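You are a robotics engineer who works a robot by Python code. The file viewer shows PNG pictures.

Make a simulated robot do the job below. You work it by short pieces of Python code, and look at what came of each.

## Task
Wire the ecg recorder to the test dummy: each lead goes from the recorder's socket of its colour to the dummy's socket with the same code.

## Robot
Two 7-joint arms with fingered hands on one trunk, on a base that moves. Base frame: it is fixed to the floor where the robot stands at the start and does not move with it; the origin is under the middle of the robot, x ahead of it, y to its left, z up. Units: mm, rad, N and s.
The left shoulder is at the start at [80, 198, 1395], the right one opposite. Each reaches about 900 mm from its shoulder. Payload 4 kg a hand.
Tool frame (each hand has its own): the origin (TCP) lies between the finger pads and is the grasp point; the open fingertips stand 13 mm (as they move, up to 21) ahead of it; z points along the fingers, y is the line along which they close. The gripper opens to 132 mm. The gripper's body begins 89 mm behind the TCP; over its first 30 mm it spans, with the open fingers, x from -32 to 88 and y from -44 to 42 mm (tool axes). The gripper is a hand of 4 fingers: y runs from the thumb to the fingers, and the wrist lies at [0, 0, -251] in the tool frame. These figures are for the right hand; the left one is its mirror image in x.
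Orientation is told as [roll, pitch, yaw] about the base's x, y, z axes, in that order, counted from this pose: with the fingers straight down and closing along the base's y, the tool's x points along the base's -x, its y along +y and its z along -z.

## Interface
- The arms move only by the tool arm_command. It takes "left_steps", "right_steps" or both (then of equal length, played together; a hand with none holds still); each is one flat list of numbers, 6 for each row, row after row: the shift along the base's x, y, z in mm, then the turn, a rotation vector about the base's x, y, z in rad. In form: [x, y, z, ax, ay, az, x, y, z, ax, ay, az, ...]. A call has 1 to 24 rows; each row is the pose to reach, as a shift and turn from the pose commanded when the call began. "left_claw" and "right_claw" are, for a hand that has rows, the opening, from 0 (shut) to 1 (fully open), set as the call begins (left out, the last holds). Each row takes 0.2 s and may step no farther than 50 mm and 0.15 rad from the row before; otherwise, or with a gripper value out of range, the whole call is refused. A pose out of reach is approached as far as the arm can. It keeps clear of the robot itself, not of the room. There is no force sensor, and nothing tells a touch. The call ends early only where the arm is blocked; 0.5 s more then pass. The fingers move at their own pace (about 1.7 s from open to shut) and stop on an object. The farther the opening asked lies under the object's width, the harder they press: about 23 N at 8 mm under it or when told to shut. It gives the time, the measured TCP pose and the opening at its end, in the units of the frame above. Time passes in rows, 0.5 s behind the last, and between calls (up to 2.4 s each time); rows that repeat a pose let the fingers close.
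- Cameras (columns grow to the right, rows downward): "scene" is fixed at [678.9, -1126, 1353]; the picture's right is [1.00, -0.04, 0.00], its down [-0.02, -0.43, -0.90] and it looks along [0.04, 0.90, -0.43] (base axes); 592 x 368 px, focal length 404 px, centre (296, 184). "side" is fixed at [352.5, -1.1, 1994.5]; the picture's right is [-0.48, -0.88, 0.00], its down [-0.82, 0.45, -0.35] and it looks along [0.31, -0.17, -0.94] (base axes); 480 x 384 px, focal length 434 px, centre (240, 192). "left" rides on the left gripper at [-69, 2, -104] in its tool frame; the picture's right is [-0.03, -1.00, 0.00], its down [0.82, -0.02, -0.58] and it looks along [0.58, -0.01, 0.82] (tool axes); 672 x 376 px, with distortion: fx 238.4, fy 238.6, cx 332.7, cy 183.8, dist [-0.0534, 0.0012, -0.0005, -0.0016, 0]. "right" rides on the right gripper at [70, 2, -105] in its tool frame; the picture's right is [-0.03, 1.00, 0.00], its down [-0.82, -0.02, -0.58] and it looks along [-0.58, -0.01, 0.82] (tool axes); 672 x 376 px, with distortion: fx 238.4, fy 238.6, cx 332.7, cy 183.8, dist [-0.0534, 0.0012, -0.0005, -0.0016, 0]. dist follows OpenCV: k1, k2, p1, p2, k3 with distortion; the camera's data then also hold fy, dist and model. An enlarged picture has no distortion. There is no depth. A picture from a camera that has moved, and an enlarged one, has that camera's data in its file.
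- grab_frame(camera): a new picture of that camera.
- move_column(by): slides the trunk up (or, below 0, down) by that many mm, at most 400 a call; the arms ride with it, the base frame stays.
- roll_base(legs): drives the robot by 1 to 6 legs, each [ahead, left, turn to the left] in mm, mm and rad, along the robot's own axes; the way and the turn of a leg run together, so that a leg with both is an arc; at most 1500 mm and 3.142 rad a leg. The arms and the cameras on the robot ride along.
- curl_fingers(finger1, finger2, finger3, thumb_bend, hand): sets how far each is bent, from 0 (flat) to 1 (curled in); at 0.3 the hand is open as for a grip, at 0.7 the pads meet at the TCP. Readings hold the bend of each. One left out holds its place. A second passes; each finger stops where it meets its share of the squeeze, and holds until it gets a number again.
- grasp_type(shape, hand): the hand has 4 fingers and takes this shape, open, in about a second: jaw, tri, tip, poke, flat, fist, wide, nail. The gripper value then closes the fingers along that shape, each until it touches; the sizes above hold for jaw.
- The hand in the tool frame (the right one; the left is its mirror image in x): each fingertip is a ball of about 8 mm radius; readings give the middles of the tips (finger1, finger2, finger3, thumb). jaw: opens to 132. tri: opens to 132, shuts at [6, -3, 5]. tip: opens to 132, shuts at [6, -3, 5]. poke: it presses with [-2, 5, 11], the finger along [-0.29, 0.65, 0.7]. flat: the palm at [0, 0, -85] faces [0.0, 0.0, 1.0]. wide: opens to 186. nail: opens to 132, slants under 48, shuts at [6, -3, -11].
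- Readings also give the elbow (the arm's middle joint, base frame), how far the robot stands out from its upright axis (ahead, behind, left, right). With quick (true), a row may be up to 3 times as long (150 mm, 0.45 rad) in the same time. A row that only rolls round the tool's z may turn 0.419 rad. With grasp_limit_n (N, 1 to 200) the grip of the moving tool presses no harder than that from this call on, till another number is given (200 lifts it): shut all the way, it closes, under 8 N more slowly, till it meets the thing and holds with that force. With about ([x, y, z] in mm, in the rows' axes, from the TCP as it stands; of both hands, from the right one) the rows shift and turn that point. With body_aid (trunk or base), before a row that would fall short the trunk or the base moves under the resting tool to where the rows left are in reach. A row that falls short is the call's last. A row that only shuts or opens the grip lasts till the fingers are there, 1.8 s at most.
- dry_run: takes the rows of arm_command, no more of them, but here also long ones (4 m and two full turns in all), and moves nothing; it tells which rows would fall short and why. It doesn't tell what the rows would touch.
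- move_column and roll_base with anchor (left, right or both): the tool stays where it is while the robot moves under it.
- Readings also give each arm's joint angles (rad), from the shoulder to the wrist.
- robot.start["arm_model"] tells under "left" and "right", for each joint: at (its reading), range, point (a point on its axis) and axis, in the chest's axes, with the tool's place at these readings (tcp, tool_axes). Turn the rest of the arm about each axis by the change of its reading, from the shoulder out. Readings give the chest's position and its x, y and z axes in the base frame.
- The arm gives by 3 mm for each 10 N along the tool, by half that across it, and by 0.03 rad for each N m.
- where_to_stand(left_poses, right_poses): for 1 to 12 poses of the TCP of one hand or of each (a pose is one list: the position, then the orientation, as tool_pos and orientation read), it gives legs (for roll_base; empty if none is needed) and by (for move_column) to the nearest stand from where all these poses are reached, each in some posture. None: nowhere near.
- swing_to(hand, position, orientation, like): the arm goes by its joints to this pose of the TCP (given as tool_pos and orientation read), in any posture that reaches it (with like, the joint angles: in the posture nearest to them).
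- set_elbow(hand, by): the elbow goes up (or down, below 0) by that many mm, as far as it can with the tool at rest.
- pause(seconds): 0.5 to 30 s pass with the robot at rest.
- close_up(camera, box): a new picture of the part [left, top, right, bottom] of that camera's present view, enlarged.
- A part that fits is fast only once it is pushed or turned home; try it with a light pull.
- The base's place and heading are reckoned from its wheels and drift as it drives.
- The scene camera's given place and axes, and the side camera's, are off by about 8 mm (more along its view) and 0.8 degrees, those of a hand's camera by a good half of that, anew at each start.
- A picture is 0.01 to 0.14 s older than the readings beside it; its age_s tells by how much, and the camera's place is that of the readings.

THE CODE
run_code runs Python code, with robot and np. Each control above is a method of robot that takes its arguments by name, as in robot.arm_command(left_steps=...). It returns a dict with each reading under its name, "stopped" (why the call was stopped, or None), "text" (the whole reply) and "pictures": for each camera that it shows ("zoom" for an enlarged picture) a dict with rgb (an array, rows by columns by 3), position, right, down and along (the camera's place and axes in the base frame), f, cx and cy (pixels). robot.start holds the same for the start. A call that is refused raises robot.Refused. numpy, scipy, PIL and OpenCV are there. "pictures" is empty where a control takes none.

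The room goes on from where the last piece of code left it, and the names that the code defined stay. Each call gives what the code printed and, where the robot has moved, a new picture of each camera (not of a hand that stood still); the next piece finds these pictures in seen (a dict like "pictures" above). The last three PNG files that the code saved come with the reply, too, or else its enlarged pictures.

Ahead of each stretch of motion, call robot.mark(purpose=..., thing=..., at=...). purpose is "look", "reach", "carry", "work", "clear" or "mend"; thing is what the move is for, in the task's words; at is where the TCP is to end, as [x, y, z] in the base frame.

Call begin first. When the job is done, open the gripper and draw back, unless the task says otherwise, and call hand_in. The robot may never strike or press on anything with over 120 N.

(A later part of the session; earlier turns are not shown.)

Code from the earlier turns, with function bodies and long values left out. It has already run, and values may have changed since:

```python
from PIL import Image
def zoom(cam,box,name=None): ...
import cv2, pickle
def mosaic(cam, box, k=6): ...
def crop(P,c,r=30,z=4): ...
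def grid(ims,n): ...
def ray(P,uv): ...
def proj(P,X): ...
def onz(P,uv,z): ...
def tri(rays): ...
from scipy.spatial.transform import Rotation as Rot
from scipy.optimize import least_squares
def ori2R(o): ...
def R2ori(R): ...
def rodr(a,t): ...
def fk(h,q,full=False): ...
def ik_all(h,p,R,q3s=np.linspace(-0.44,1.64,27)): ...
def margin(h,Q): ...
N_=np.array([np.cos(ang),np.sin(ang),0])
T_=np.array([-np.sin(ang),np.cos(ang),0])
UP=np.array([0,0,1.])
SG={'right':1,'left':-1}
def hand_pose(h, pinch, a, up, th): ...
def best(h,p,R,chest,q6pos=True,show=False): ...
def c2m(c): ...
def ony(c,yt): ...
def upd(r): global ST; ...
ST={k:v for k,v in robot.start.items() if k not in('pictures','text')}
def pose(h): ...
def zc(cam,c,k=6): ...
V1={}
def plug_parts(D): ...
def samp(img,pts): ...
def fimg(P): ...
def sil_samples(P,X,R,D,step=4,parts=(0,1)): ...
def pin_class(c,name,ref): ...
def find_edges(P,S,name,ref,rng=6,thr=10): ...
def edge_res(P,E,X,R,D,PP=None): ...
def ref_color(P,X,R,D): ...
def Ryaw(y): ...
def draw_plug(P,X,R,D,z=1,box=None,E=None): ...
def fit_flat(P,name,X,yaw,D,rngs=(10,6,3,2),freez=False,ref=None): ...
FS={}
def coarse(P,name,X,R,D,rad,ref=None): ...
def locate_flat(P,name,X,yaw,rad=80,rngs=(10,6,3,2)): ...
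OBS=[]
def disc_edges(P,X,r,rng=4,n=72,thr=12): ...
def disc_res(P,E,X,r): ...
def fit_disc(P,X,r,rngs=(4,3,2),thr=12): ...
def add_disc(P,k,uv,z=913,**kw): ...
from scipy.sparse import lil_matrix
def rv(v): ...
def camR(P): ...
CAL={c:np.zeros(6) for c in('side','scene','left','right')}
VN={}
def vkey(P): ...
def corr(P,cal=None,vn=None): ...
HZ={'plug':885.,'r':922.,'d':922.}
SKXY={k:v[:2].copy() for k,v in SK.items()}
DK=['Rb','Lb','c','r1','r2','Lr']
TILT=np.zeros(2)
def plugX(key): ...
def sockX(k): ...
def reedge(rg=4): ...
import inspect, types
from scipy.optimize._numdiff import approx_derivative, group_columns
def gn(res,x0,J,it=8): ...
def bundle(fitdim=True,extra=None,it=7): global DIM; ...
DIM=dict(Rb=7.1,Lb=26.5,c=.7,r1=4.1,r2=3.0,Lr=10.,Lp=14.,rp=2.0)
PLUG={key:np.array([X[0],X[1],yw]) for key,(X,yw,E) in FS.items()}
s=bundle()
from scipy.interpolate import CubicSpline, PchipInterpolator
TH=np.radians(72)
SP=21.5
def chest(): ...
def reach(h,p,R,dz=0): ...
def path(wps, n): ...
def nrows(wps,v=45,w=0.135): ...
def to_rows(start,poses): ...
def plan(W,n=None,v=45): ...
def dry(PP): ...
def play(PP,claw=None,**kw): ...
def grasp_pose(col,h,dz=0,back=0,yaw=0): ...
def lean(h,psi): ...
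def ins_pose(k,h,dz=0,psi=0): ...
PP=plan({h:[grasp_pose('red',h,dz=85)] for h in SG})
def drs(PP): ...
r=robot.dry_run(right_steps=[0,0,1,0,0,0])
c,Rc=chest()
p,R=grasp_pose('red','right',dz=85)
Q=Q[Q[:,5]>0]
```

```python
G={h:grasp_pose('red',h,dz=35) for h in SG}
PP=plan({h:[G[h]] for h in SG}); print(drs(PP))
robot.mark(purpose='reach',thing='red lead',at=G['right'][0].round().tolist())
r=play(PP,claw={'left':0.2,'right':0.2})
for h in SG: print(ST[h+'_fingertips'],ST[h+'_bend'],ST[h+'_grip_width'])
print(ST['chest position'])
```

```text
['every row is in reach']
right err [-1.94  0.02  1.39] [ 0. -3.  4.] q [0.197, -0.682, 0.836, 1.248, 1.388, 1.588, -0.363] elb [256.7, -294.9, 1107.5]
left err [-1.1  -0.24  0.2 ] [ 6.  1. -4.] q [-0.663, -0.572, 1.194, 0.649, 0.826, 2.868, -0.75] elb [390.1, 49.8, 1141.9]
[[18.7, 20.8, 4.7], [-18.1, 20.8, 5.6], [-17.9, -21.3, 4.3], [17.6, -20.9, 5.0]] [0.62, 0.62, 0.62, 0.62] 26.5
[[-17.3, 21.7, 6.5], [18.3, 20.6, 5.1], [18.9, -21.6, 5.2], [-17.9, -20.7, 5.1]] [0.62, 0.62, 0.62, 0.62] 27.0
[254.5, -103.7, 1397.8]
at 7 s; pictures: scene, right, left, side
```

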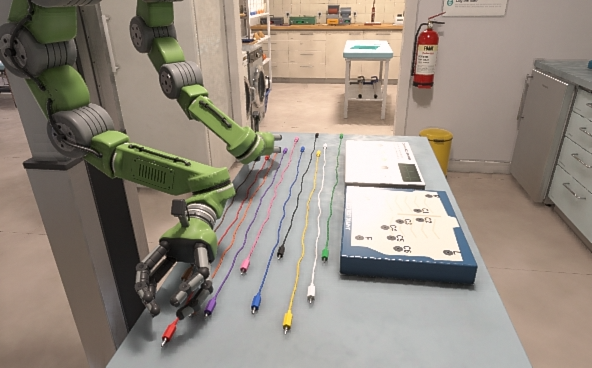

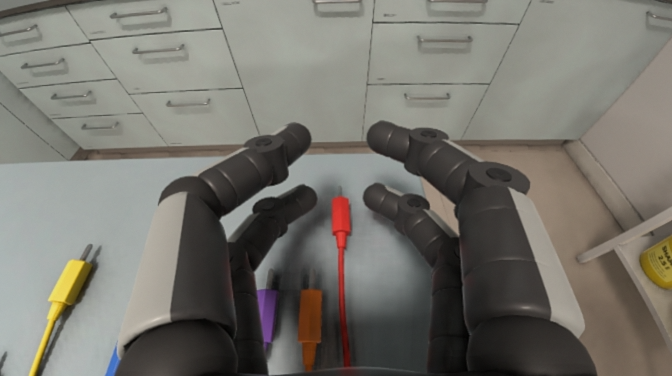

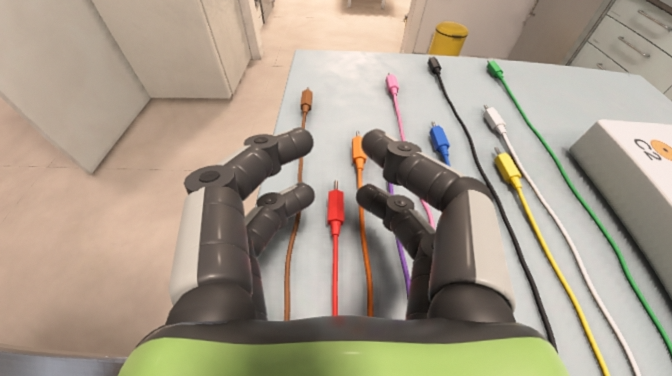

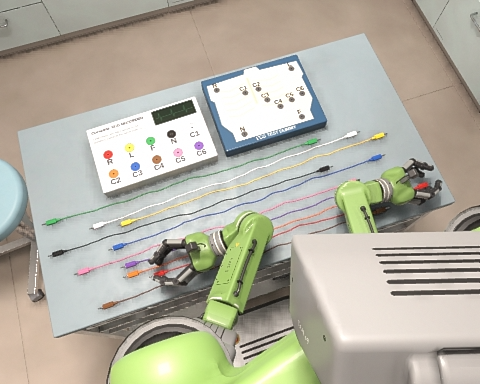

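```python
def raw(cam):
    p=dict(robot.grab_frame(camera=cam)['pictures'][cam]); p['cam']=cam
    if cam in SG: p['tool']=pose(cam)
    return p
def rawpx(P,X):
    Q=corr(P); v=np.asarray(X)-Q['position']; x=v@Q['right']/(v@Q['along']); y=v@Q['down']/(v@Q['along'])
    if P['cam'] in SG:
        r2=x*x+y*y; k=1-0.0534*r2+0.0012*r2*r2; x,y=x*k,y*k
    return np.array([P['cx']+P['f']*x,P['cy']+P['f']*y])
RW={c:raw(c) for c in('left','right','scene','side')}
def zat(cam,X,k=6): return zc(cam,rawpx(RW[cam],X),k)
def tipsW(h,nom=None):
    p,R=pose(h); return p+np.array(ST[h+'_fingertips'] if nom is None else nom)@R.T
def circ(im,P,X,r,col=(0,255,0)):
    d=np.asarray(X)-P['position']; L=np.linalg.norm(d); d=d/L; u=np.cross(d,[.1,.2,1]); u/=np.linalg.norm(u); v=np.cross(d,u); a=np.linspace(0,2*np.pi,60)
    pts=X-d*r*r/L+r*np.sqrt(1-(r/L)**2)*(np.outer(np.cos(a),u)+np.outer(np.sin(a),v))
    cv2.polylines(im,[((proj(P,pts)-0.5)*16).astype(np.int32)],True,col,1,cv2.LINE_AA,4)
V2={}; ims=[]
for h in SG:
    T=tipsW(h)
    for nm,X in(('A',T[[1,2]].mean(0)),('B',T[[0,3]].mean(0))):
        P=zat(h,X,4.5); V2[h,nm]=P; Q=corr(P); im=draw_plug(Q,*plugX(('red',h)),DIM)
        for t in T: circ(im,Q,t,8)
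        ims.append(im)
Image.fromarray(grid(ims,2)).save('a.png')
P=zat('scene',tipsW('right').mean(0)-[0,0,15],3.5); V2['scene']=P; Q=corr(P); im=draw_plug(Q,*plugX(('red','right')),DIM,1)
for t in tipsW('right'): circ(im,Q,t,8)
Image.fromarray(im).resize((1184,736),Image.BICUBIC).save('b.png')
```

```text
at 7 s; pictures: a.png, b.png
```

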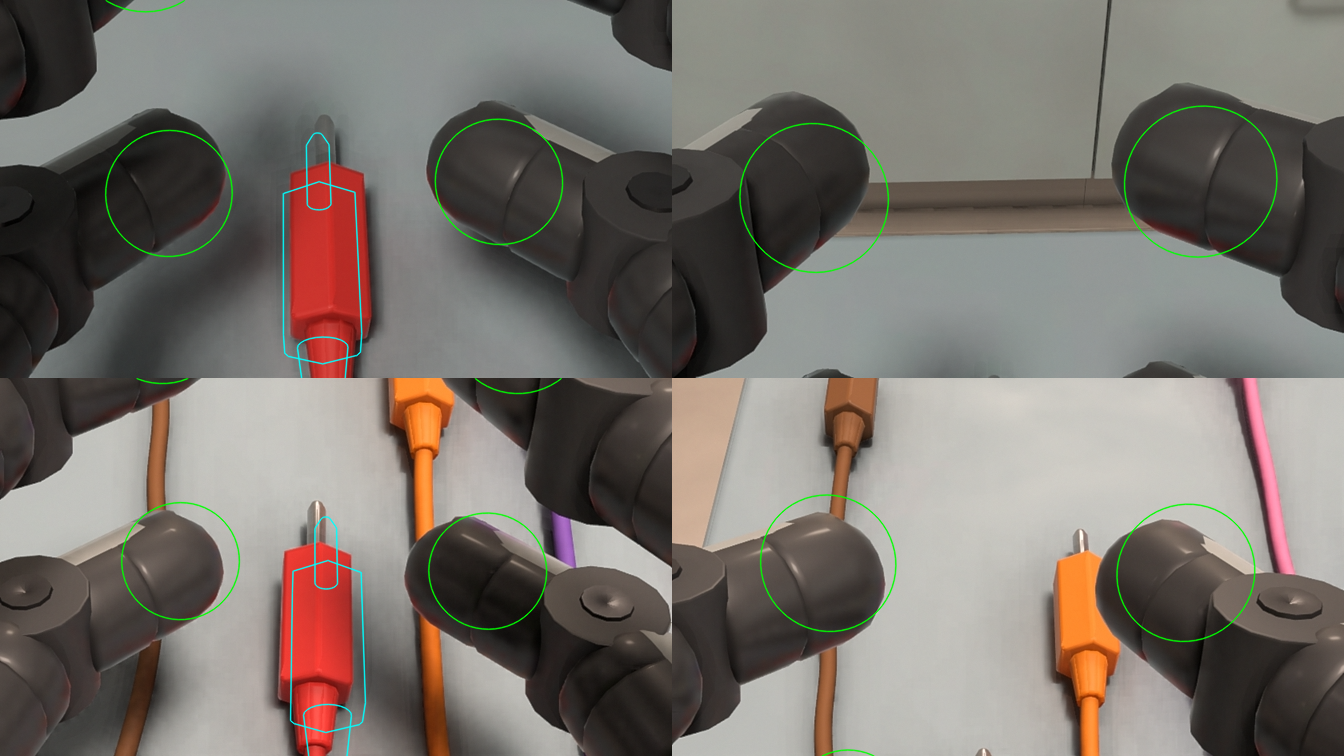

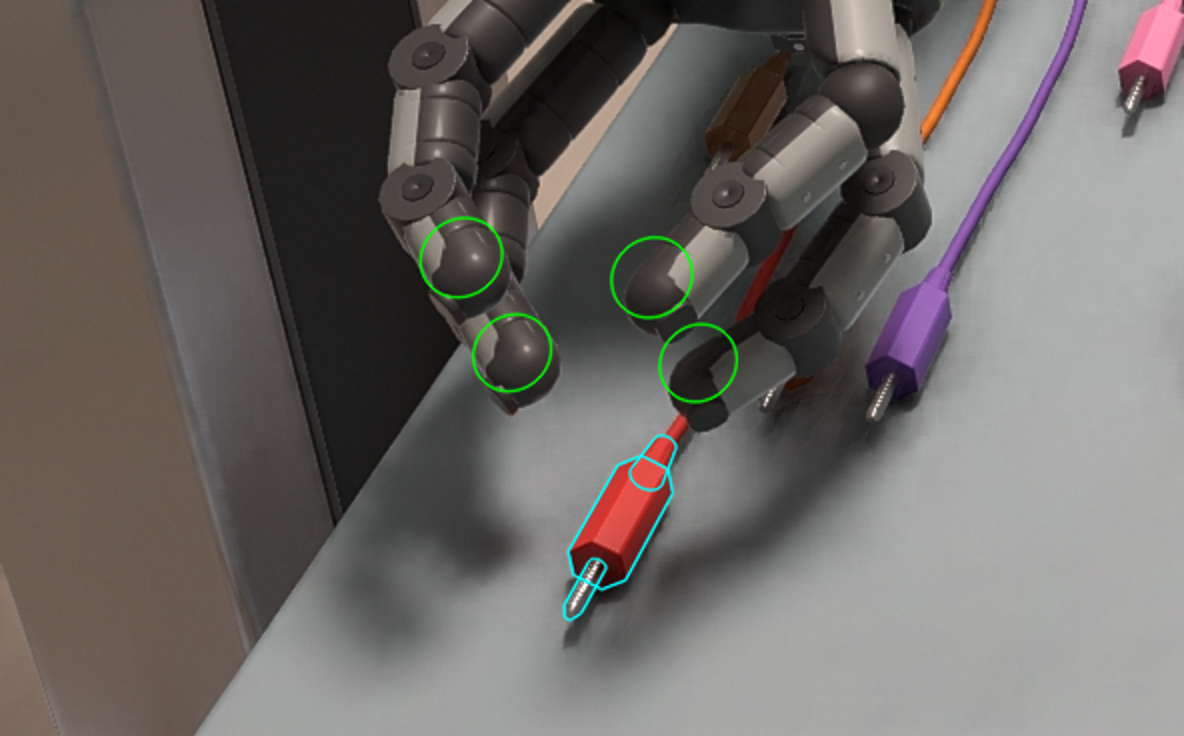

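```python
def add_plug_view(h,key,P=None,rad=50):
    X,R=plugX(key)
    P=P or zat(h,X+R@[-13,0,0]); Q=corr(P)
    X2,yw,E,e=locate_flat(Q,key[0],X,PLUG[key][2],rad,(8,5,3,2)); OBS.append((P,'plug',key,E)); print(h,key,(X2-X).round(1),len(E),round(e,2))
    return draw_plug(Q,X2,Ryaw(yw),DIM,1,(110,150),E)
ims=[add_plug_view('right',(c,'right')) for c in('red','yellow','orange')]+[add_plug_view('left',(c,'left')) for c in('red','brown','pink','green','yellow','blue','orange')]
Image.fromarray(grid(ims,5)).save('a.png')
s=bundle(); print([p for p in s.per if p[2]>1.5]); print(list(VN.values()))
ims=[]
for h in SG:
    T=tipsW(h)
    for nm in 'AB':
        P=V2[h,nm]; Q=corr(P,None,VN.get(vkey(P))); im=draw_plug(Q,*plugX(('red',h)),DIM); Q=corr(P)
        for t in T: circ(im,Q,t,8)
        ims.append(im)
Image.fromarray(grid(ims,2)).save('b.png')
```

```text
right ('red', 'right') [-1.8 -2.3  0. ] 198 1.65
right ('yellow', 'right') [ 3.9 -3.3  0. ] 139 0.18
right ('orange', 'right') [-1.  -1.8  0. ] 219 0.94
left ('red', 'left') [-0.9  4.3  0. ] 200 0.61
left ('brown', 'left') [-0.3  5.5 -0. ] 103 0.4
left ('pink', 'left') [0.8 6.4 0. ] 69 0.4
left ('green', 'left') [3.9 7.5 0. ] 60 0.42
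left ('yellow', 'left') [-0.8  3.9  0. ] 144 0.29
left ('blue', 'left') [-0.5  4.2  0. ] 99 0.39
left ('orange', 'left') [-0.9  4.4  0. ] 98 0.52
('cal', 'side') [-0.76 -1.77  6.09  1.69  3.56 13.73] sd [1.11 1.3  2.96 0.87 0.88 1.64]
('cal', 'scene') [-8.65 -6.02  6.89  3.41 -6.36 11.48] sd [1.91 1.19 2.61 0.57 1.59 0.86]
('cal', 'left') [ -0.38   1.39 -10.93  -4.61  -0.85  -0.62] sd [0.96 0.81 1.45 2.   2.09 2.27]
('cal', 'right') [-4.53 -0.    4.41 -0.55  2.99 -0.99] sd [0.87 0.77 1.13 1.97 1.5  2.02]
hz [886.19 924.2  924.21] [1.47 1.36 1.36] dim [ 6.87 25.9   0.71  3.9   2.71  9.93] tilt [-0.23 -0.65] rms 0.65
[('scene', ('pink', 'left'), np.float64(2.6)), ('scene', ('purple', 'left'), np.float64(1.7)), ('scene', ('orange', 'left'), np.float64(2.7)), ('scene', ('red', 'left'), np.float64(2.0))]
[array([-0.46,  0.57,  0.71,  0.64,  1.88, -1.49]), array([-0.22,  0.29, -0.21, -1.67, -0.13, -1.03]), array([ 0.56, -0.64, -1.49,  7.52,  1.44,  0.57]), array([ 0.18, -0.29,  0.38, -0.87, -0.35,  2.24])]
at 7 s; pictures: a.png, b.png
```

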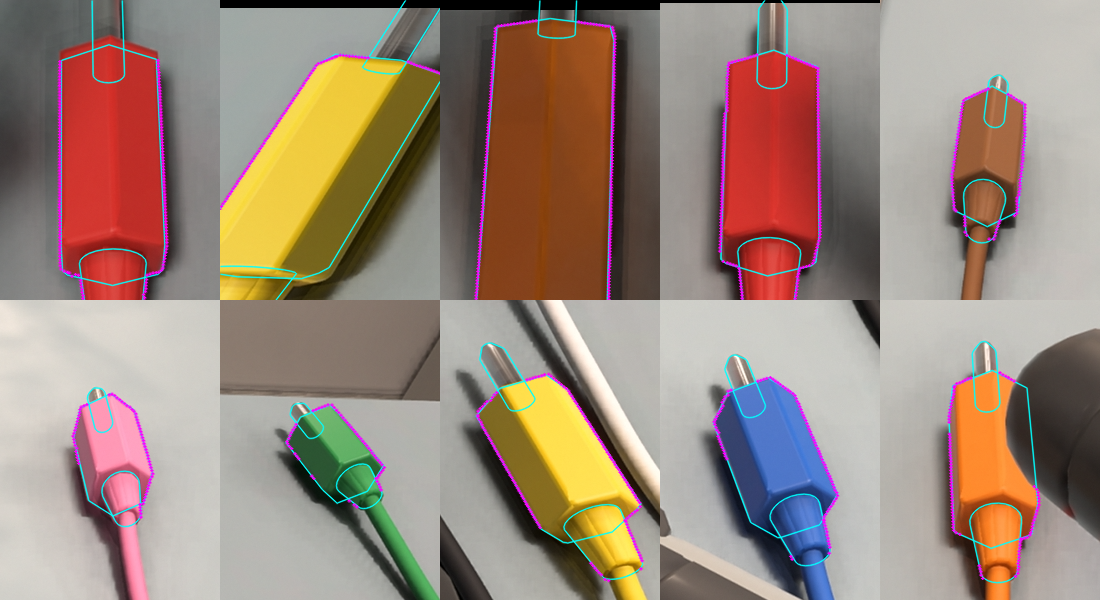

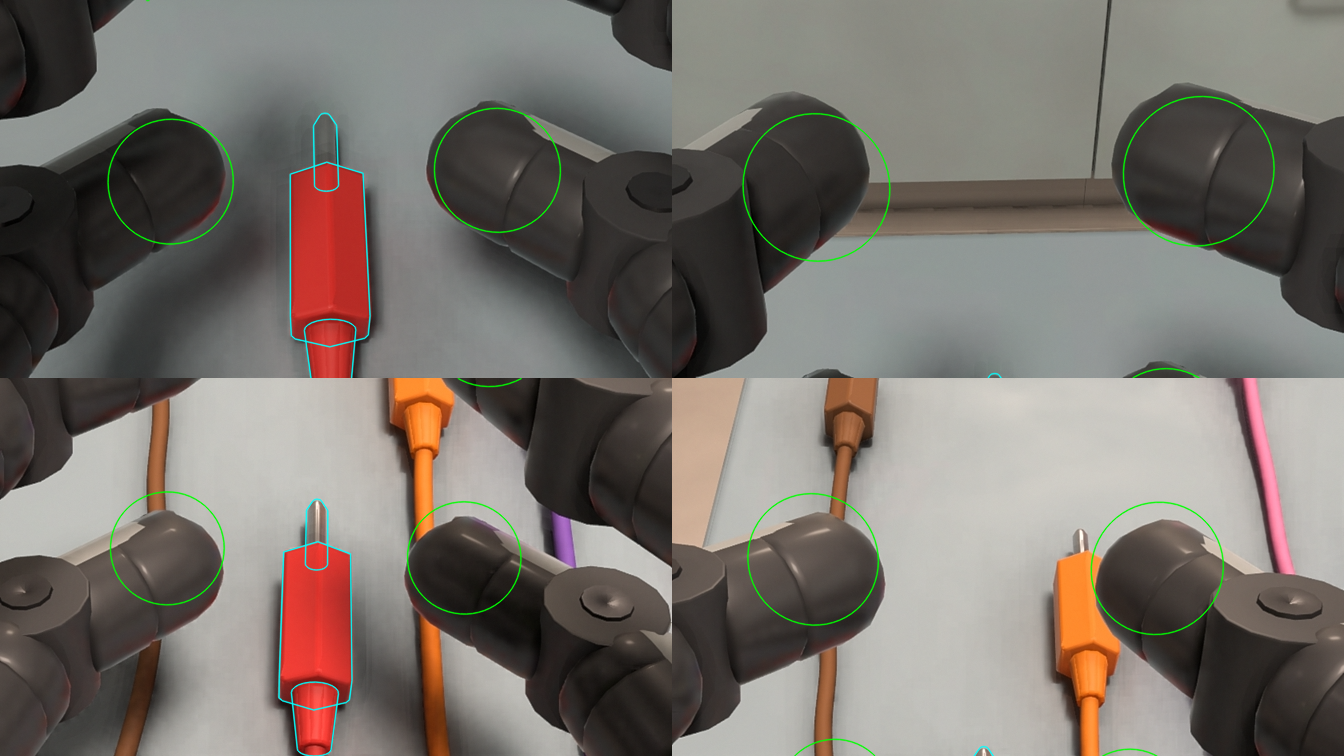

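```python
def undist(p,cam,tool,k=3):
    K=np.array([[238.4,0,332.7-0.5],[0,238.6,183.8-0.5],[0,0,1]]); K2=np.array([[238.4*k,0,336*k-0.5],[0,238.4*k,188*k-0.5],[0,0,1]])
    m=cv2.initUndistortRectifyMap(K,np.array([-0.0534,0.0012,-0.0005,-0.0016,0]),None,K2,(672*k,376*k),cv2.CV_32FC1)
    q=dict(p); q.update(rgb=cv2.remap(p['rgb'],*m,cv2.INTER_CUBIC),f=238.4*k,cx=336.*k,cy=188.*k,cam=cam,tool=tool); return q
def ball_pts(P,X,r,a):
    d=np.asarray(X)-P['position']; L=np.linalg.norm(d); d=d/L; u=P['right']-d*(d@P['right']); u/=np.linalg.norm(u); v=np.cross(d,u)
    return proj(P,X-d*r*r/L+r*np.sqrt(1-(r/L)**2)*(np.outer(np.cos(a),u)+np.outer(np.sin(a),v)))
def ball_edges(P,X,r,a,rng):
    uv=ball_pts(P,X,r,a); nr=uv-proj(P,X); nr/=np.linalg.norm(nr,axis=1)[:,None]
    ts=np.arange(-rng-1,rng+1.01,0.5); v=samp(fimg(P),uv[:,None]+ts[None,:,None]*nr[:,None]).mean(-1); g=v[:,3:]-v[:,:-3]
    i=g.argmax(1); t=ts[1:-2][i]+0.25; return np.c_[a,uv+t[:,None]*nr,nr][g.max(1)>8]
def ball_res(P,E,X,r): return ((E[:,1:3]-ball_pts(P,X,r,E[:,0]))*E[:,3:5]).sum(1)
TIPO=[]; ims=[]
def add_tip(P,t,a0,a1,rng):
    p,R=P['tool']; X=p+R@np.array(t,float); Q=corr(P); a=np.radians(np.linspace(a0,a1,30)); x=np.zeros(2)
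    for rg in (rng,rng/2,4):
        Xc=X+x[0]*Q['right']+x[1]*Q['down']; E=ball_edges(Q,Xc,8,a,rg)
        s=least_squares(lambda v:ball_res(Q,E,X+v[0]*Q['right']+v[1]*Q['down'],8),x,loss='cauchy',f_scale=1.5); x=s.x
    Xc=X+x[0]*Q['right']+x[1]*Q['down']; im=P['rgb'].copy(); circ(im,Q,Xc,8)
    for e in E: cv2.circle(im,(int(e[1]),int(e[2])),1,(255,0,255),-1)
    ims.append(crop(dict(rgb=im),proj(Q,Xc),85,1)); print(P['cam'],t,x,np.median(abs(s.fun)).round(1)); TIPO.append((P,X,proj(Q,Xc)))
for h in SG:
    P0=undist(robot.start['pictures'][h],h,(np.array(robot.start[h+'_tool_pos']),ori2R(robot.start[h+'_orientation'])),4)
    for nm,x in(('A',-18*SG[h]),('B',18*SG[h])):
        for sy in (1,-1):
            rt=sy*SG[h]>0  # finger on picture's right
            add_tip(V2[h,nm],[x,21.3*sy,5],*((105,240) if rt else (-60,75)),24)
            add_tip(P0,[x,74*sy,5],*((150,280) if rt else (-100,30)),20)
Image.fromarray(grid(ims,8)).save('a.png')
```

```text
right [-18, 21.3, 5] [-1.53 -0.61] 0.3
right [-18, 74, 5] [-3.07  0.93] 0.4
right [-18, -21.3, 5] [-1.21 -0.51] 0.3
right [-18, -74, 5] [1.94 1.2 ] 0.0
right [18, 21.3, 5] [-1.62 -1.69] 0.5
right [18, 74, 5] [-2.18  0.09] 0.6
right [18, -21.3, 5] [-1.92 -1.61] 0.4
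right [18, -74, 5] [-0.44  0.59] 0.3
left [18, 21.3, 5] [0.49 3.42] 0.3
left [18, 74, 5] [0.99 2.03] 0.4
left [18, -21.3, 5] [-0.11  3.35] 0.4
left [18, -74, 5] [0.42 2.48] 0.5
left [-18, 21.3, 5] [0.43 2.65] 0.3
left [-18, 74, 5] [0.94 1.47] 0.5
left [-18, -21.3, 5] [-0.1   2.48] 0.4
left [-18, -74, 5] [0.72 1.7 ] 0.8
at 7 s; pictures: a.png
```

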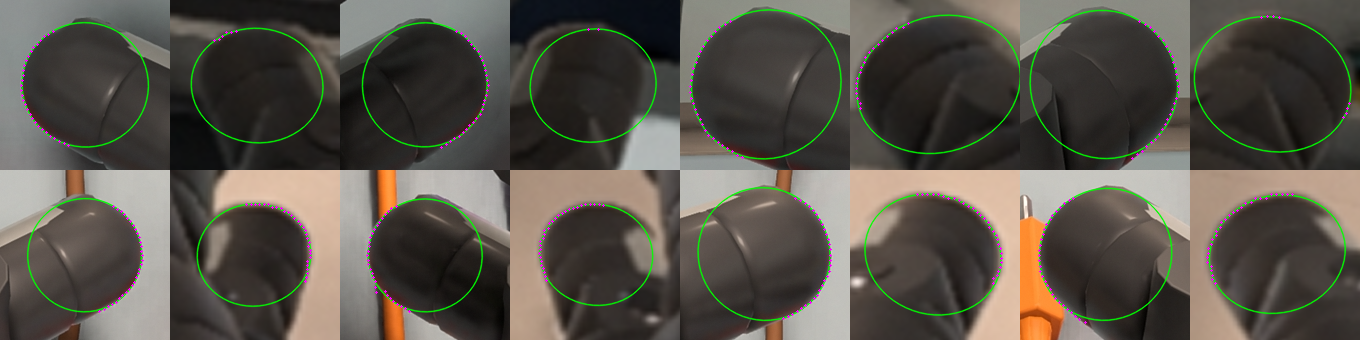

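```python
TIPO=[t for i,t in enumerate(TIPO) if i not in(1,3,5,7)]
def mk_extra():
    ex=[]
    for P,X,uv in TIPO:
        sg=P['f']/np.linalg.norm(X-P['position'])*(0.25 if P['rgb'].shape[1]<700 else 0.5)
        ex.append((lambda g,P=P,X=X,uv=uv,sg=sg:(proj(corr(P,g(('cal',P['cam']))),X)-uv)/sg,[('cal',P['cam'])]))
    return ex
OBS=[o for o in OBS if not(o[0]['cam']=='scene' and o[1]=='plug' and o[2] in[('pink','left'),('purple','left'),('orange','left'),('red','left')])]
s=bundle(extra=mk_extra()); reedge(4); s=bundle(extra=mk_extra()); print([p for p in s.per if p[2]>1.5]); print(np.array(list(VN.values()))); print(s.fun[-24:].round(1))
for h in SG:
    P=V2[h,'A']; Q=corr(P,None,VN[vkey(P)]); Q0=corr(P); X,R=plugX(('red',h))
    Xr=Q0['position']+camR(Q0)@camR(Q).T@(X-Q['position']); print(h,'plug world',X,'as seen by hand',Xr)
```

```text
('cal', 'side') [-1.41 -2.52  5.52  1.39  2.49 12.26] sd [1.04 1.11 1.71 0.86 0.82 1.19]
('cal', 'scene') [-5.89 -6.2   7.65  3.79 -7.85 10.71] sd [1.35 0.72 1.49 0.48 1.17 0.72]
('cal', 'left') [ -0.37  -0.96 -11.19  -4.11  -3.19  -2.84] sd [0.3  0.31 0.38 1.97 1.77 1.69]
('cal', 'right') [-2.82  1.16  5.4   0.5   2.86 -1.83] sd [0.23 0.29 0.52 1.87 1.48 1.7 ]
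hz [886.12 924.14 924.18] [0.66 0.63 0.62] dim [ 6.87 25.92  0.71  3.9   2.71  9.94] tilt [-0.29 -0.18] rms 0.56
('cal', 'side') [-0.84 -4.8   5.33 -0.69  2.3  12.96] sd [1.06 1.21 1.68 0.97 0.84 1.2 ]
('cal', 'scene') [-6.64 -5.86  8.12  4.16 -7.36 12.01] sd [1.37 0.73 1.48 0.47 1.2  0.85]
('cal', 'left') [ -0.3   -0.87 -11.27  -3.58  -3.58  -2.68] sd [0.3  0.31 0.38 1.97 1.78 1.66]
('cal', 'right') [-2.77  1.26  5.41  1.05  2.36 -0.75] sd [0.23 0.29 0.52 1.91 1.46 1.69]
hz [886.23 924.24 924.23] [0.66 0.63 0.63] dim [ 6.85 25.95  0.67  3.94  2.7   9.97] tilt [-1.37 -0.05] rms 0.86
[('side', ('white', 'right'), np.float64(2.3)), ('side', ('purple', 'left'), np.float64(2.1)), ('side', ('purple', 'right'), np.float64(2.1)), ('side', ('red', 'left'), np.float64(2.0)), ('side', ('brown', 'left'), np.float64(2.1))]
[[-0.89  0.16  0.97  1.5   1.29  0.14]
 [-1.43  0.75  0.56 -0.04 -0.12 -0.09]
 [ 3.44 -0.28 -0.57  7.35  0.02  1.14]
 [ 1.12 -0.59 -1.07 -1.06 -0.5   0.03]]
[ 0.2 -1.6 -2.4 -2.   0.6  1.8  0.4  1.5 -0.5 -4.  -0.9  0.4  1.5 -3.4 -0.4  0.2 -0.2 -0.8 -0.7  1.9  1.4  0.  -1.1  1.9]
right plug world [ 487.94 -656.4   886.61] as seen by hand [ 484.49 -656.5   887.3 ]
left plug world [625.8   99.89 886.39] as seen by hand [624.65 100.51 887.48]
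at 7 s; pictures: none, as the robot has not moved
```

```python
def see_flat(h,col,X=None,yaw=None,rad=60,k=6):
    RW[h]=raw(h)
    if X is None: X,_=plugX((col,h)); yaw=PLUG[col,h][2]
    P=zat(h,X+Ryaw(yaw)@[-16,0,0],k); Q=corr(P)
    X1,yw,E,e=locate_flat(Q,col,X+[0,0,0.5],yaw,rad,(10,6))
    X2,yw,E,e=fit_flat(Q,col,X1,yw,DIM,(8,5,3,2),freez=True)
    print(h,col,'X',X2,'d',X2-X,'yaw',round(np.degrees(yw),1),len(E),round(e,2))
    im=draw_plug(Q,X2,Ryaw(yw),DIM,1,None,E)
    for t in tipsW(h): circ(im,Q,t,8)
    return X2,yw,im
def gpose(h,X,yw,dz=0,yaw=0,lat=0,back=0,th=None):
    a=Ryaw(yw)[:,0]; return hand_pose(h,X-a*(SP+back)+[0,0,1.5+dz]+lat*N_,Ryaw(yaw)@a,UP,th or TH)
SEE={h:see_flat(h,'red') for h in SG}
G={h:gpose(h,*SEE[h][:2],dz=0.5) for h in SG}
PP=plan({h:[G[h]] for h in SG},n=5)
print(drs(PP))
robot.mark(purpose='reach',thing='red lead',at=G['right'][0].round().tolist())
r=play(PP,claw={'left':0.135,'right':0.135})
for h in SG: print(ST[h+'_fingertips'],ST[h+'_bend'],ST[h+'_grip_width'])
SEE2={h:see_flat(h,'red',*SEE[h][:2]) for h in SG}
for h in SG: print(h,(tipsW(h)[[1,2]]-SEE2[h][0])@Ryaw(SEE2[h][1]))
Image.fromarray(grid([SEE2[h][2] for h in SG],2)).save('a.png')
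RW['scene']=raw('scene'); Image.fromarray(zat('scene',SEE['right'][0]+[0,20,10],5)['rgb']).save('b.png')
```

```text
right red X [ 484.52 -656.11  887.99] d [-3.42  0.29  1.37] yaw -100.6 229 0.32
left red X [624.55  99.84 888.65] d [-1.25 -0.04  2.26] yaw 79.5 201 0.67
['every row is in reach']
right err [-0.02 -1.73  0.65] [ 2.  6. -0.] q [0.188, -0.607, 0.766, 1.157, 1.37, 1.583, -0.281] elb [264.1, -299.3, 1100.2]
left err [ 0.23 -0.7  -1.01] [-0.  2.  3.] q [-0.66, -0.483, 1.026, 0.686, 0.956, 2.745, -0.602] elb [393.4, 48.3, 1120.9]
[[18.4, 16.6, 4.4], [-17.8, 17.3, 4.9], [-17.8, -15.8, 4.7], [18.0, -17.2, 5.0]] [0.65, 0.65, 0.65, 0.65] 17.2
[[-18.0, 15.6, 4.9], [17.4, 17.0, 5.5], [17.6, -16.8, 4.9], [-18.4, -17.2, 4.8]] [0.65, 0.64, 0.64, 0.65] 17.7
right red X [ 485.07 -654.55  886.87] d [ 0.55  1.56 -1.11] yaw -100.5 240 0.53
left red X [626.88  99.97 888.74] d [2.34 0.13 0.09] yaw 79.3 231 0.71
right [[-18.24 -17.34   4.1 ]
 [-18.37  15.76   3.94]]
left [[-22.17  18.88   1.35]
 [-22.57 -14.93   1.27]]
at 9 s; pictures: scene, right, left, side, a.png, b.png
```

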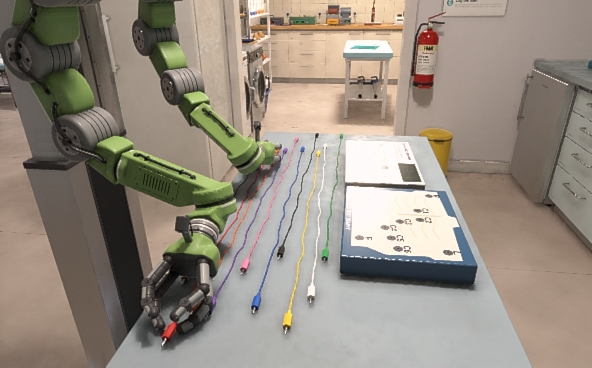

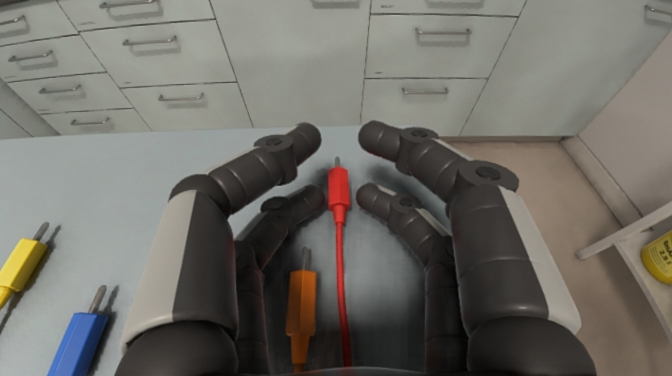

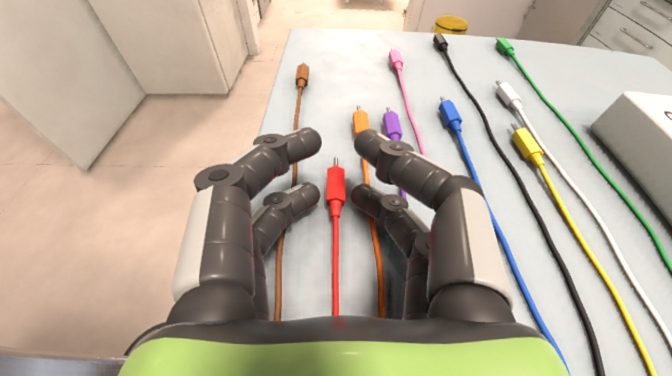

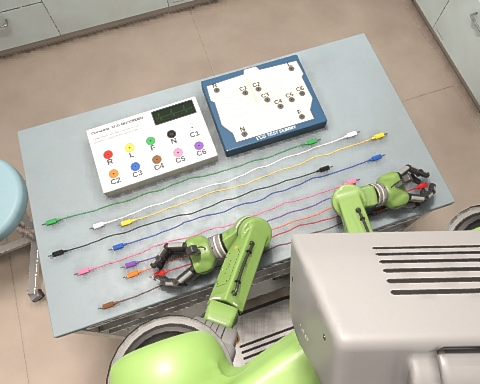

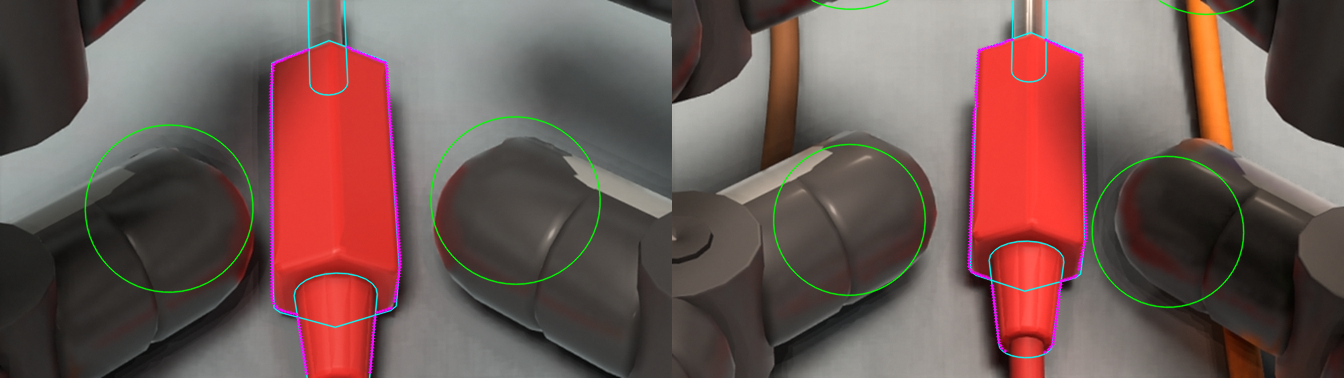

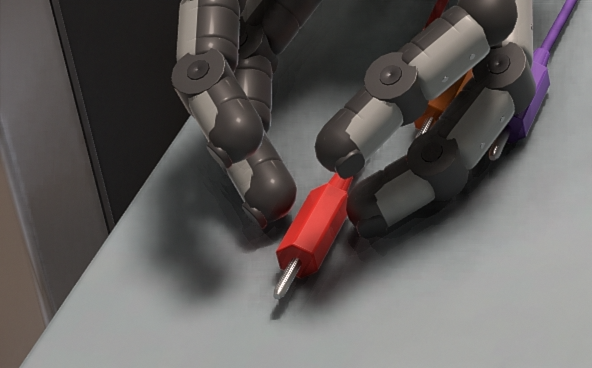

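```python
r=robot.grab_frame(camera='right'); print(r['text'][:600]); 
for h in SG:
    for nm,P in (('start',{**robot.start['pictures'][h],'tool':(np.array(robot.start[h+'_tool_pos']),ori2R(robot.start[h+'_orientation']))}),('V1',V1[h,'red']),('V2',V2[h,'A']),('now',raw(h)),('seen',{**seen[h],'tool':pose(h)})):
        p,R=P['tool']; print(h,nm,R.T@(P['position']-p),(R.T@P['along']).round(4).tolist(),(R.T@P['right']).round(4).tolist())
r=robot.dry_run(right_steps=[0,0,0,0,0,0]); print(r['text'], tipsW('right'))
```

```text
taken
right start [  68.5    1.2 -103.9] [-0.5764, -0.015, 0.817] [-0.0265, 0.9997, -0.0004]
right V1 [  68.63    0.51 -104.93] [-0.5771, -0.0149, 0.8165] [-0.0261, 0.9996, -0.0001]
right V2 [  71.33    0.47 -105.21] [-0.5791, -0.0131, 0.8151] [-0.0242, 0.9997, -0.0011]
right now [  69.68    0.79 -107.07] [-0.5781, -0.0127, 0.8159] [-0.0244, 0.9998, -0.0016]
right seen [  69.68    0.79 -107.07] [-0.5781, -0.0127, 0.8159] [-0.0244, 0.9998, -0.0016]
left start [ -69.      2.63 -104.2 ] [0.5777, -0.0143, 0.8161] [-0.0223, -0.9997, -0.0018]
left V1 [ -71.05    0.7  -103.21] [0.5766, -0.0127, 0.8168] [-0.0238, -0.9998, 0.0013]
left V2 [ -68.42    2.98 -105.32] [0.5779, -0.0126, 0.8159] [-0.0255, -0.9997, 0.0026]
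left now [ -70.35    1.67 -104.32] [0.5776, -0.0162, 0.8162] [-0.0254, -0.9996, -0.0019]
left seen [ -70.35    1.67 -104.32] [0.5776, -0.0162, 0.8162] [-0.0254, -0.9996, -0.0019]
every row is in reach
right fingertips at the last pose, as now bent (base frame): [[470.0, -643.0, 925.0], [472.0, -632.0, 891.0], [504.0, -638.0, 891.0], [503.0, -649.0, 925.0]] [[ 470.27 -644.18  925.54]
 [ 471.33 -633.46  890.97]
 [ 503.9  -639.36  890.82]
 [ 503.41 -650.83  924.76]]
at 9 s; pictures: scene, side
```

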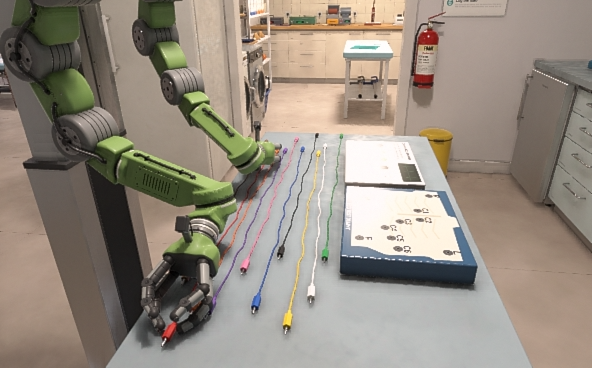

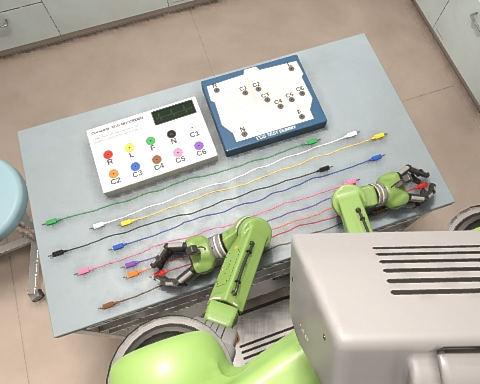

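```python
MNT={}
for h in SG:
    Ps=[{**robot.start['pictures'][h],'tool':(np.array(robot.start[h+'_tool_pos']),ori2R(robot.start[h+'_orientation']))},V1[h,'red'],V2[h,'A'],raw(h)]
    Rm=Rot.from_matrix([P['tool'][1].T@camR(P) for P in Ps]).mean().as_matrix()
    MNT[h]=(np.array([70.,1.6,-105]) if h=='right' else np.array([-69.4,2,-104.2]),Rm)
def avgR(Rs): return Rot.from_matrix(Rs).mean().as_matrix()
def fused(P):
    h=P['cam']; p,R=P['tool']; R2=camR(P)@MNT[h][1].T; Rf=avgR([R,R2]); return (p+P['position']-Rf@MNT[h][0])/2,Rf
def setpose(P,tool):
    h=P['cam']; Rc=tool[1]@MNT[h][1]; P.update(position=tool[0]+tool[1]@MNT[h][0],right=Rc[:,0],down=Rc[:,1],along=Rc[:,2],tool=tool,normed=True); return P
CMD={h:fused(raw(h)) for h in SG}
newT=[]
for P,X,uv in TIPO:
    if 'tool0' not in P: P['tool0']=P['tool']
    newT.append((P,P['tool0'][1].T@(X-P['tool0'][0]),uv))
for P in [o[0] for o in OBS]+[t[0] for t in TIPO]:
    if P['cam'] in SG and not P.get('normed'): setpose(P,fused(P))
TIPO=[(P,P['tool'][0]+P['tool'][1]@t,uv) for P,t,uv in newT]
for i,(P,typ,key,E) in enumerate(OBS):
    if typ=='plug' and P['cam']=='side': OBS[i]=(P,typ,key,fit_flat(P,key[0],FS[key][0],FS[key][1],DIM,(3,2))[2])
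VN.clear(); s=bundle(extra=mk_extra()); print([p for p in s.per if p[2]>1.5]); print(np.array(list(VN.values()))); print(s.fun[-24:].round(1))
_zc=zc
def reading(h): return np.array(ST[h+'_tool_pos'],float),ori2R(ST[h+'_orientation'])
def pose(h): return CMD[h]
def zc(cam,c,k=6):
    P=_zc(cam,c,k)
    return setpose(P,CMD[cam]) if cam in SG else P
def raw(cam):
    p=dict(robot.grab_frame(camera=cam)['pictures'][cam]); p['cam']=cam
    if cam in SG:
        p['tool']=reading(cam); p['fused']=fused(p); setpose(p,CMD[cam])
    return p
def resid(h):
    p,R=raw(h)['fused']; return np.r_[p-CMD[h][0],Rot.from_matrix(R@CMD[h][1].T).as_rotvec()*1e3]
def play(PP,claw=None,**kw):
    n=len(next(iter(PP.values()))); k=int(np.ceil(n/24)); cuts=np.linspace(0,n,k+1).round().astype(int)
    for a,b in zip(cuts,cuts[1:]):
        args={h+'_steps':to_rows(CMD[h],p[a:b]) for h,p in PP.items()}
        if claw and a==0: args.update({h+'_claw':c for h,c in claw.items()})
        r=upd(robot.arm_command(**args,**kw))
        for h,p in PP.items(): CMD[h]=p[b-1]
        if r['stopped'] or 'short' in r['text']: print('STOPPED',r['stopped'],[l for l in r['text'].split('\n') if 'short' in l]); r['bad']=True; break
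    for h in PP: print(h,'res',resid(h).round(1),'q',np.round(ST[h+'_joint angles'],2),'elbz',ST[h+'_elbow'][2])
    return r
SEE2={h:see_flat(h,'red',*SEE[h][:2]) for h in SG}
for h in SG: print(h,(tipsW(h)[[1,2]]-SEE2[h][0])@Ryaw(SEE2[h][1]))
Image.fromarray(grid([SEE2[h][2] for h in SG],2)).save('a.png')
```

```text
('cal', 'side') [-1.49 -2.52  2.64  0.48  2.79 14.26] sd [1.   1.11 1.59 0.88 0.78 1.02]
('cal', 'scene') [-8.8  -6.03  5.87  4.   -6.04 12.03] sd [1.11 0.72 1.43 0.47 1.01 0.7 ]
('cal', 'left') [ -1.38   0.15 -10.88  -2.94  -2.73  -1.88] sd [0.3  0.32 0.35 2.06 1.75 1.6 ]
('cal', 'right') [-3.79  0.56  4.59  1.2   1.98  0.37] sd [0.22 0.28 0.5  1.89 1.44 1.59]
hz [885.95 924.04 924.05] [0.62 0.6  0.59] dim [ 6.88 26.02  0.69  3.96  2.71  9.99] tilt [-0.63 -0.1 ] rms 0.63
[('side', ('white', 'right'), np.float64(1.6))]
[[-0.93  0.36  0.78  0.72  0.99 -0.54]
 [-0.58 -0.15  0.4  -0.54 -0.37 -0.81]
 [ 0.99 -0.23 -1.08  9.2   0.64  0.56]
 [ 0.6  -0.   -0.33 -2.01 -0.57  1.45]]
[ 0.5 -1.7 -2.3 -1.7  0.5  1.4  0.2  1.5 -1.7 -1.5 -0.3 -1.   1.  -1.4  0.5 -0.7 -1.7  1.   0.   0.3  0.8  1.4 -0.   0.9]
right red X [ 485.56 -656.11  887.54] d [ 1.04 -0.   -0.45] yaw -100.5 249 0.45
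left red X [625.56  99.97 886.95] d [ 1.01  0.12 -1.69] yaw 79.2 230 0.63
right [[-20.74 -17.75   3.6 ]
 [-20.86  15.35   3.43]]
left [[-21.83  17.32   3.59]
 [-22.24 -16.49   3.54]]
at 9 s; pictures: a.png
```

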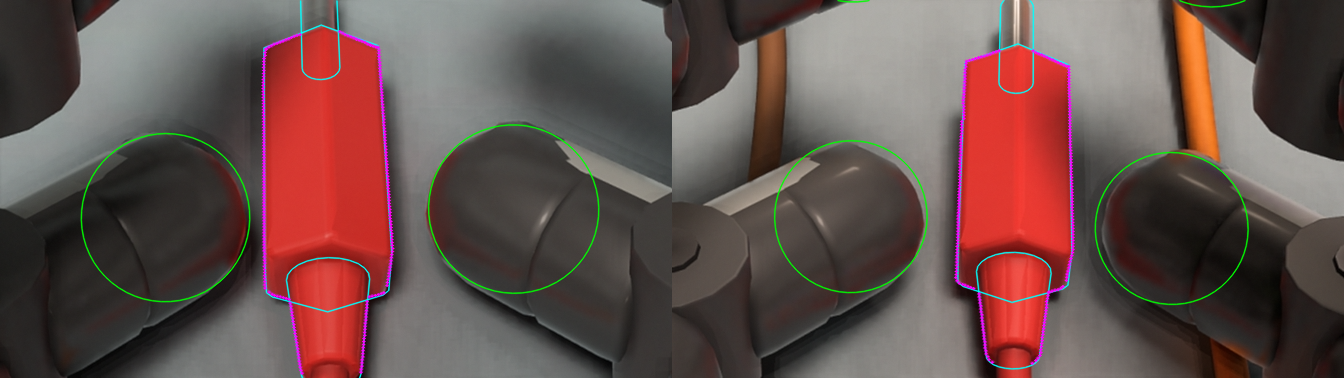

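```python
def shift(h,d): return (CMD[h][0]+np.asarray(d,float),CMD[h][1])
W={}
for h in SG:
    Rp=Ryaw(SEE2[h][1]); m=((tipsW(h)[[1,2]]-SEE2[h][0])@Rp).mean(0); W[h]=[shift(h,Rp@(np.array([-SP,0,1.2])-m))]
r=play(plan(W,n=1))
SEE3={h:see_flat(h,'red',*SEE2[h][:2]) for h in SG}
for h in SG: print(h,(tipsW(h)[[1,2]]-SEE3[h][0])@Ryaw(SEE3[h][1]))
for h in SG:
    r=upd(robot.curl_fingers(finger2=0.8,finger3=0.8,hand=h)); print(h,r['stopped'],ST[h+'_fingertips'],ST[h+'_bend'],ST[h+'_grip_width'])
print(r['text'][-400:])
SEE4={h:see_flat(h,'red',*SEE3[h][:2]) for h in SG}
for h in SG: print(h,(tipsW(h)[[1,2]]-SEE4[h][0])@Ryaw(SEE4[h][1]))
Image.fromarray(grid([SEE4[h][2] for h in SG],2)).save('a.png')
```

```text
right res [-0.6 -0.3 -0.4  0.1 -2.5 -0.7] q [ 0.18 -0.6   0.76  1.15  1.37  1.58 -0.27] elbz 1098.3
left res [ 0.2 -1.   1.4 -0.2 -3.1 -0.7] q [-0.66 -0.47  1.01  0.69  0.96  2.73 -0.59] elbz 1121.5
right red X [ 486.12 -656.16  886.87] d [ 0.56 -0.05 -0.67] yaw -100.5 248 0.52
left red X [624.76 100.72 885.98] d [-0.8   0.76 -0.97] yaw 79.3 230 0.4
right [[-21.38 -17.12   1.95]
 [-21.51  15.98   1.78]]
left [[-21.89  15.98   2.2 ]
 [-22.3  -17.82   2.15]]
right None [[18.4, 16.6, 4.4], [-18.0, 9.7, 3.0], [-18.3, -15.4, 5.0], [18.0, -17.2, 5.0]] [0.65, 0.7, 0.66, 0.65] 18.2
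left None [[-18.3, 16.7, 5.2], [17.9, 10.7, 2.8], [17.4, -12.9, 3.6], [-18.4, -17.2, 4.8]] [0.65, 0.69, 0.68, 0.65] 18.6
5.4, 5.0], [18.0, -17.2, 5.0]]
right_joint angles: [0.185, -0.602, 0.761, 1.152, 1.372, 1.583, -0.274]
right_elbow: [266.7, -298.5, 1101.0]
trunk travel left (down, up): [-807.0, 33.0]
robot x, y, heading: [256.6, -100.0, -0.18]
stands out: [391.0, 275.0, 325.0, 507.0]
chest position: [253.1, -103.7, 1398.9]
chest axes: [[0.9845, -0.1756, -0.0006], [0.1756, 0.9845, 0.0004], [0.0005, -0.0005, 1.0]]
right red X [ 486.86 -656.41  886.24] d [ 0.74 -0.25 -0.63] yaw -106.4 143 0.51
left red X [626.24 100.81 884.33] d [ 1.47  0.09 -1.65] yaw 80.9 133 0.76
right [[-22.16 -12.64   2.93]
 [-22.9   12.51   1.85]]
left [[-24.61  11.79   4.2 ]
 [-24.2  -11.83   4.4 ]]
at 11 s; pictures: scene, side, a.png
```

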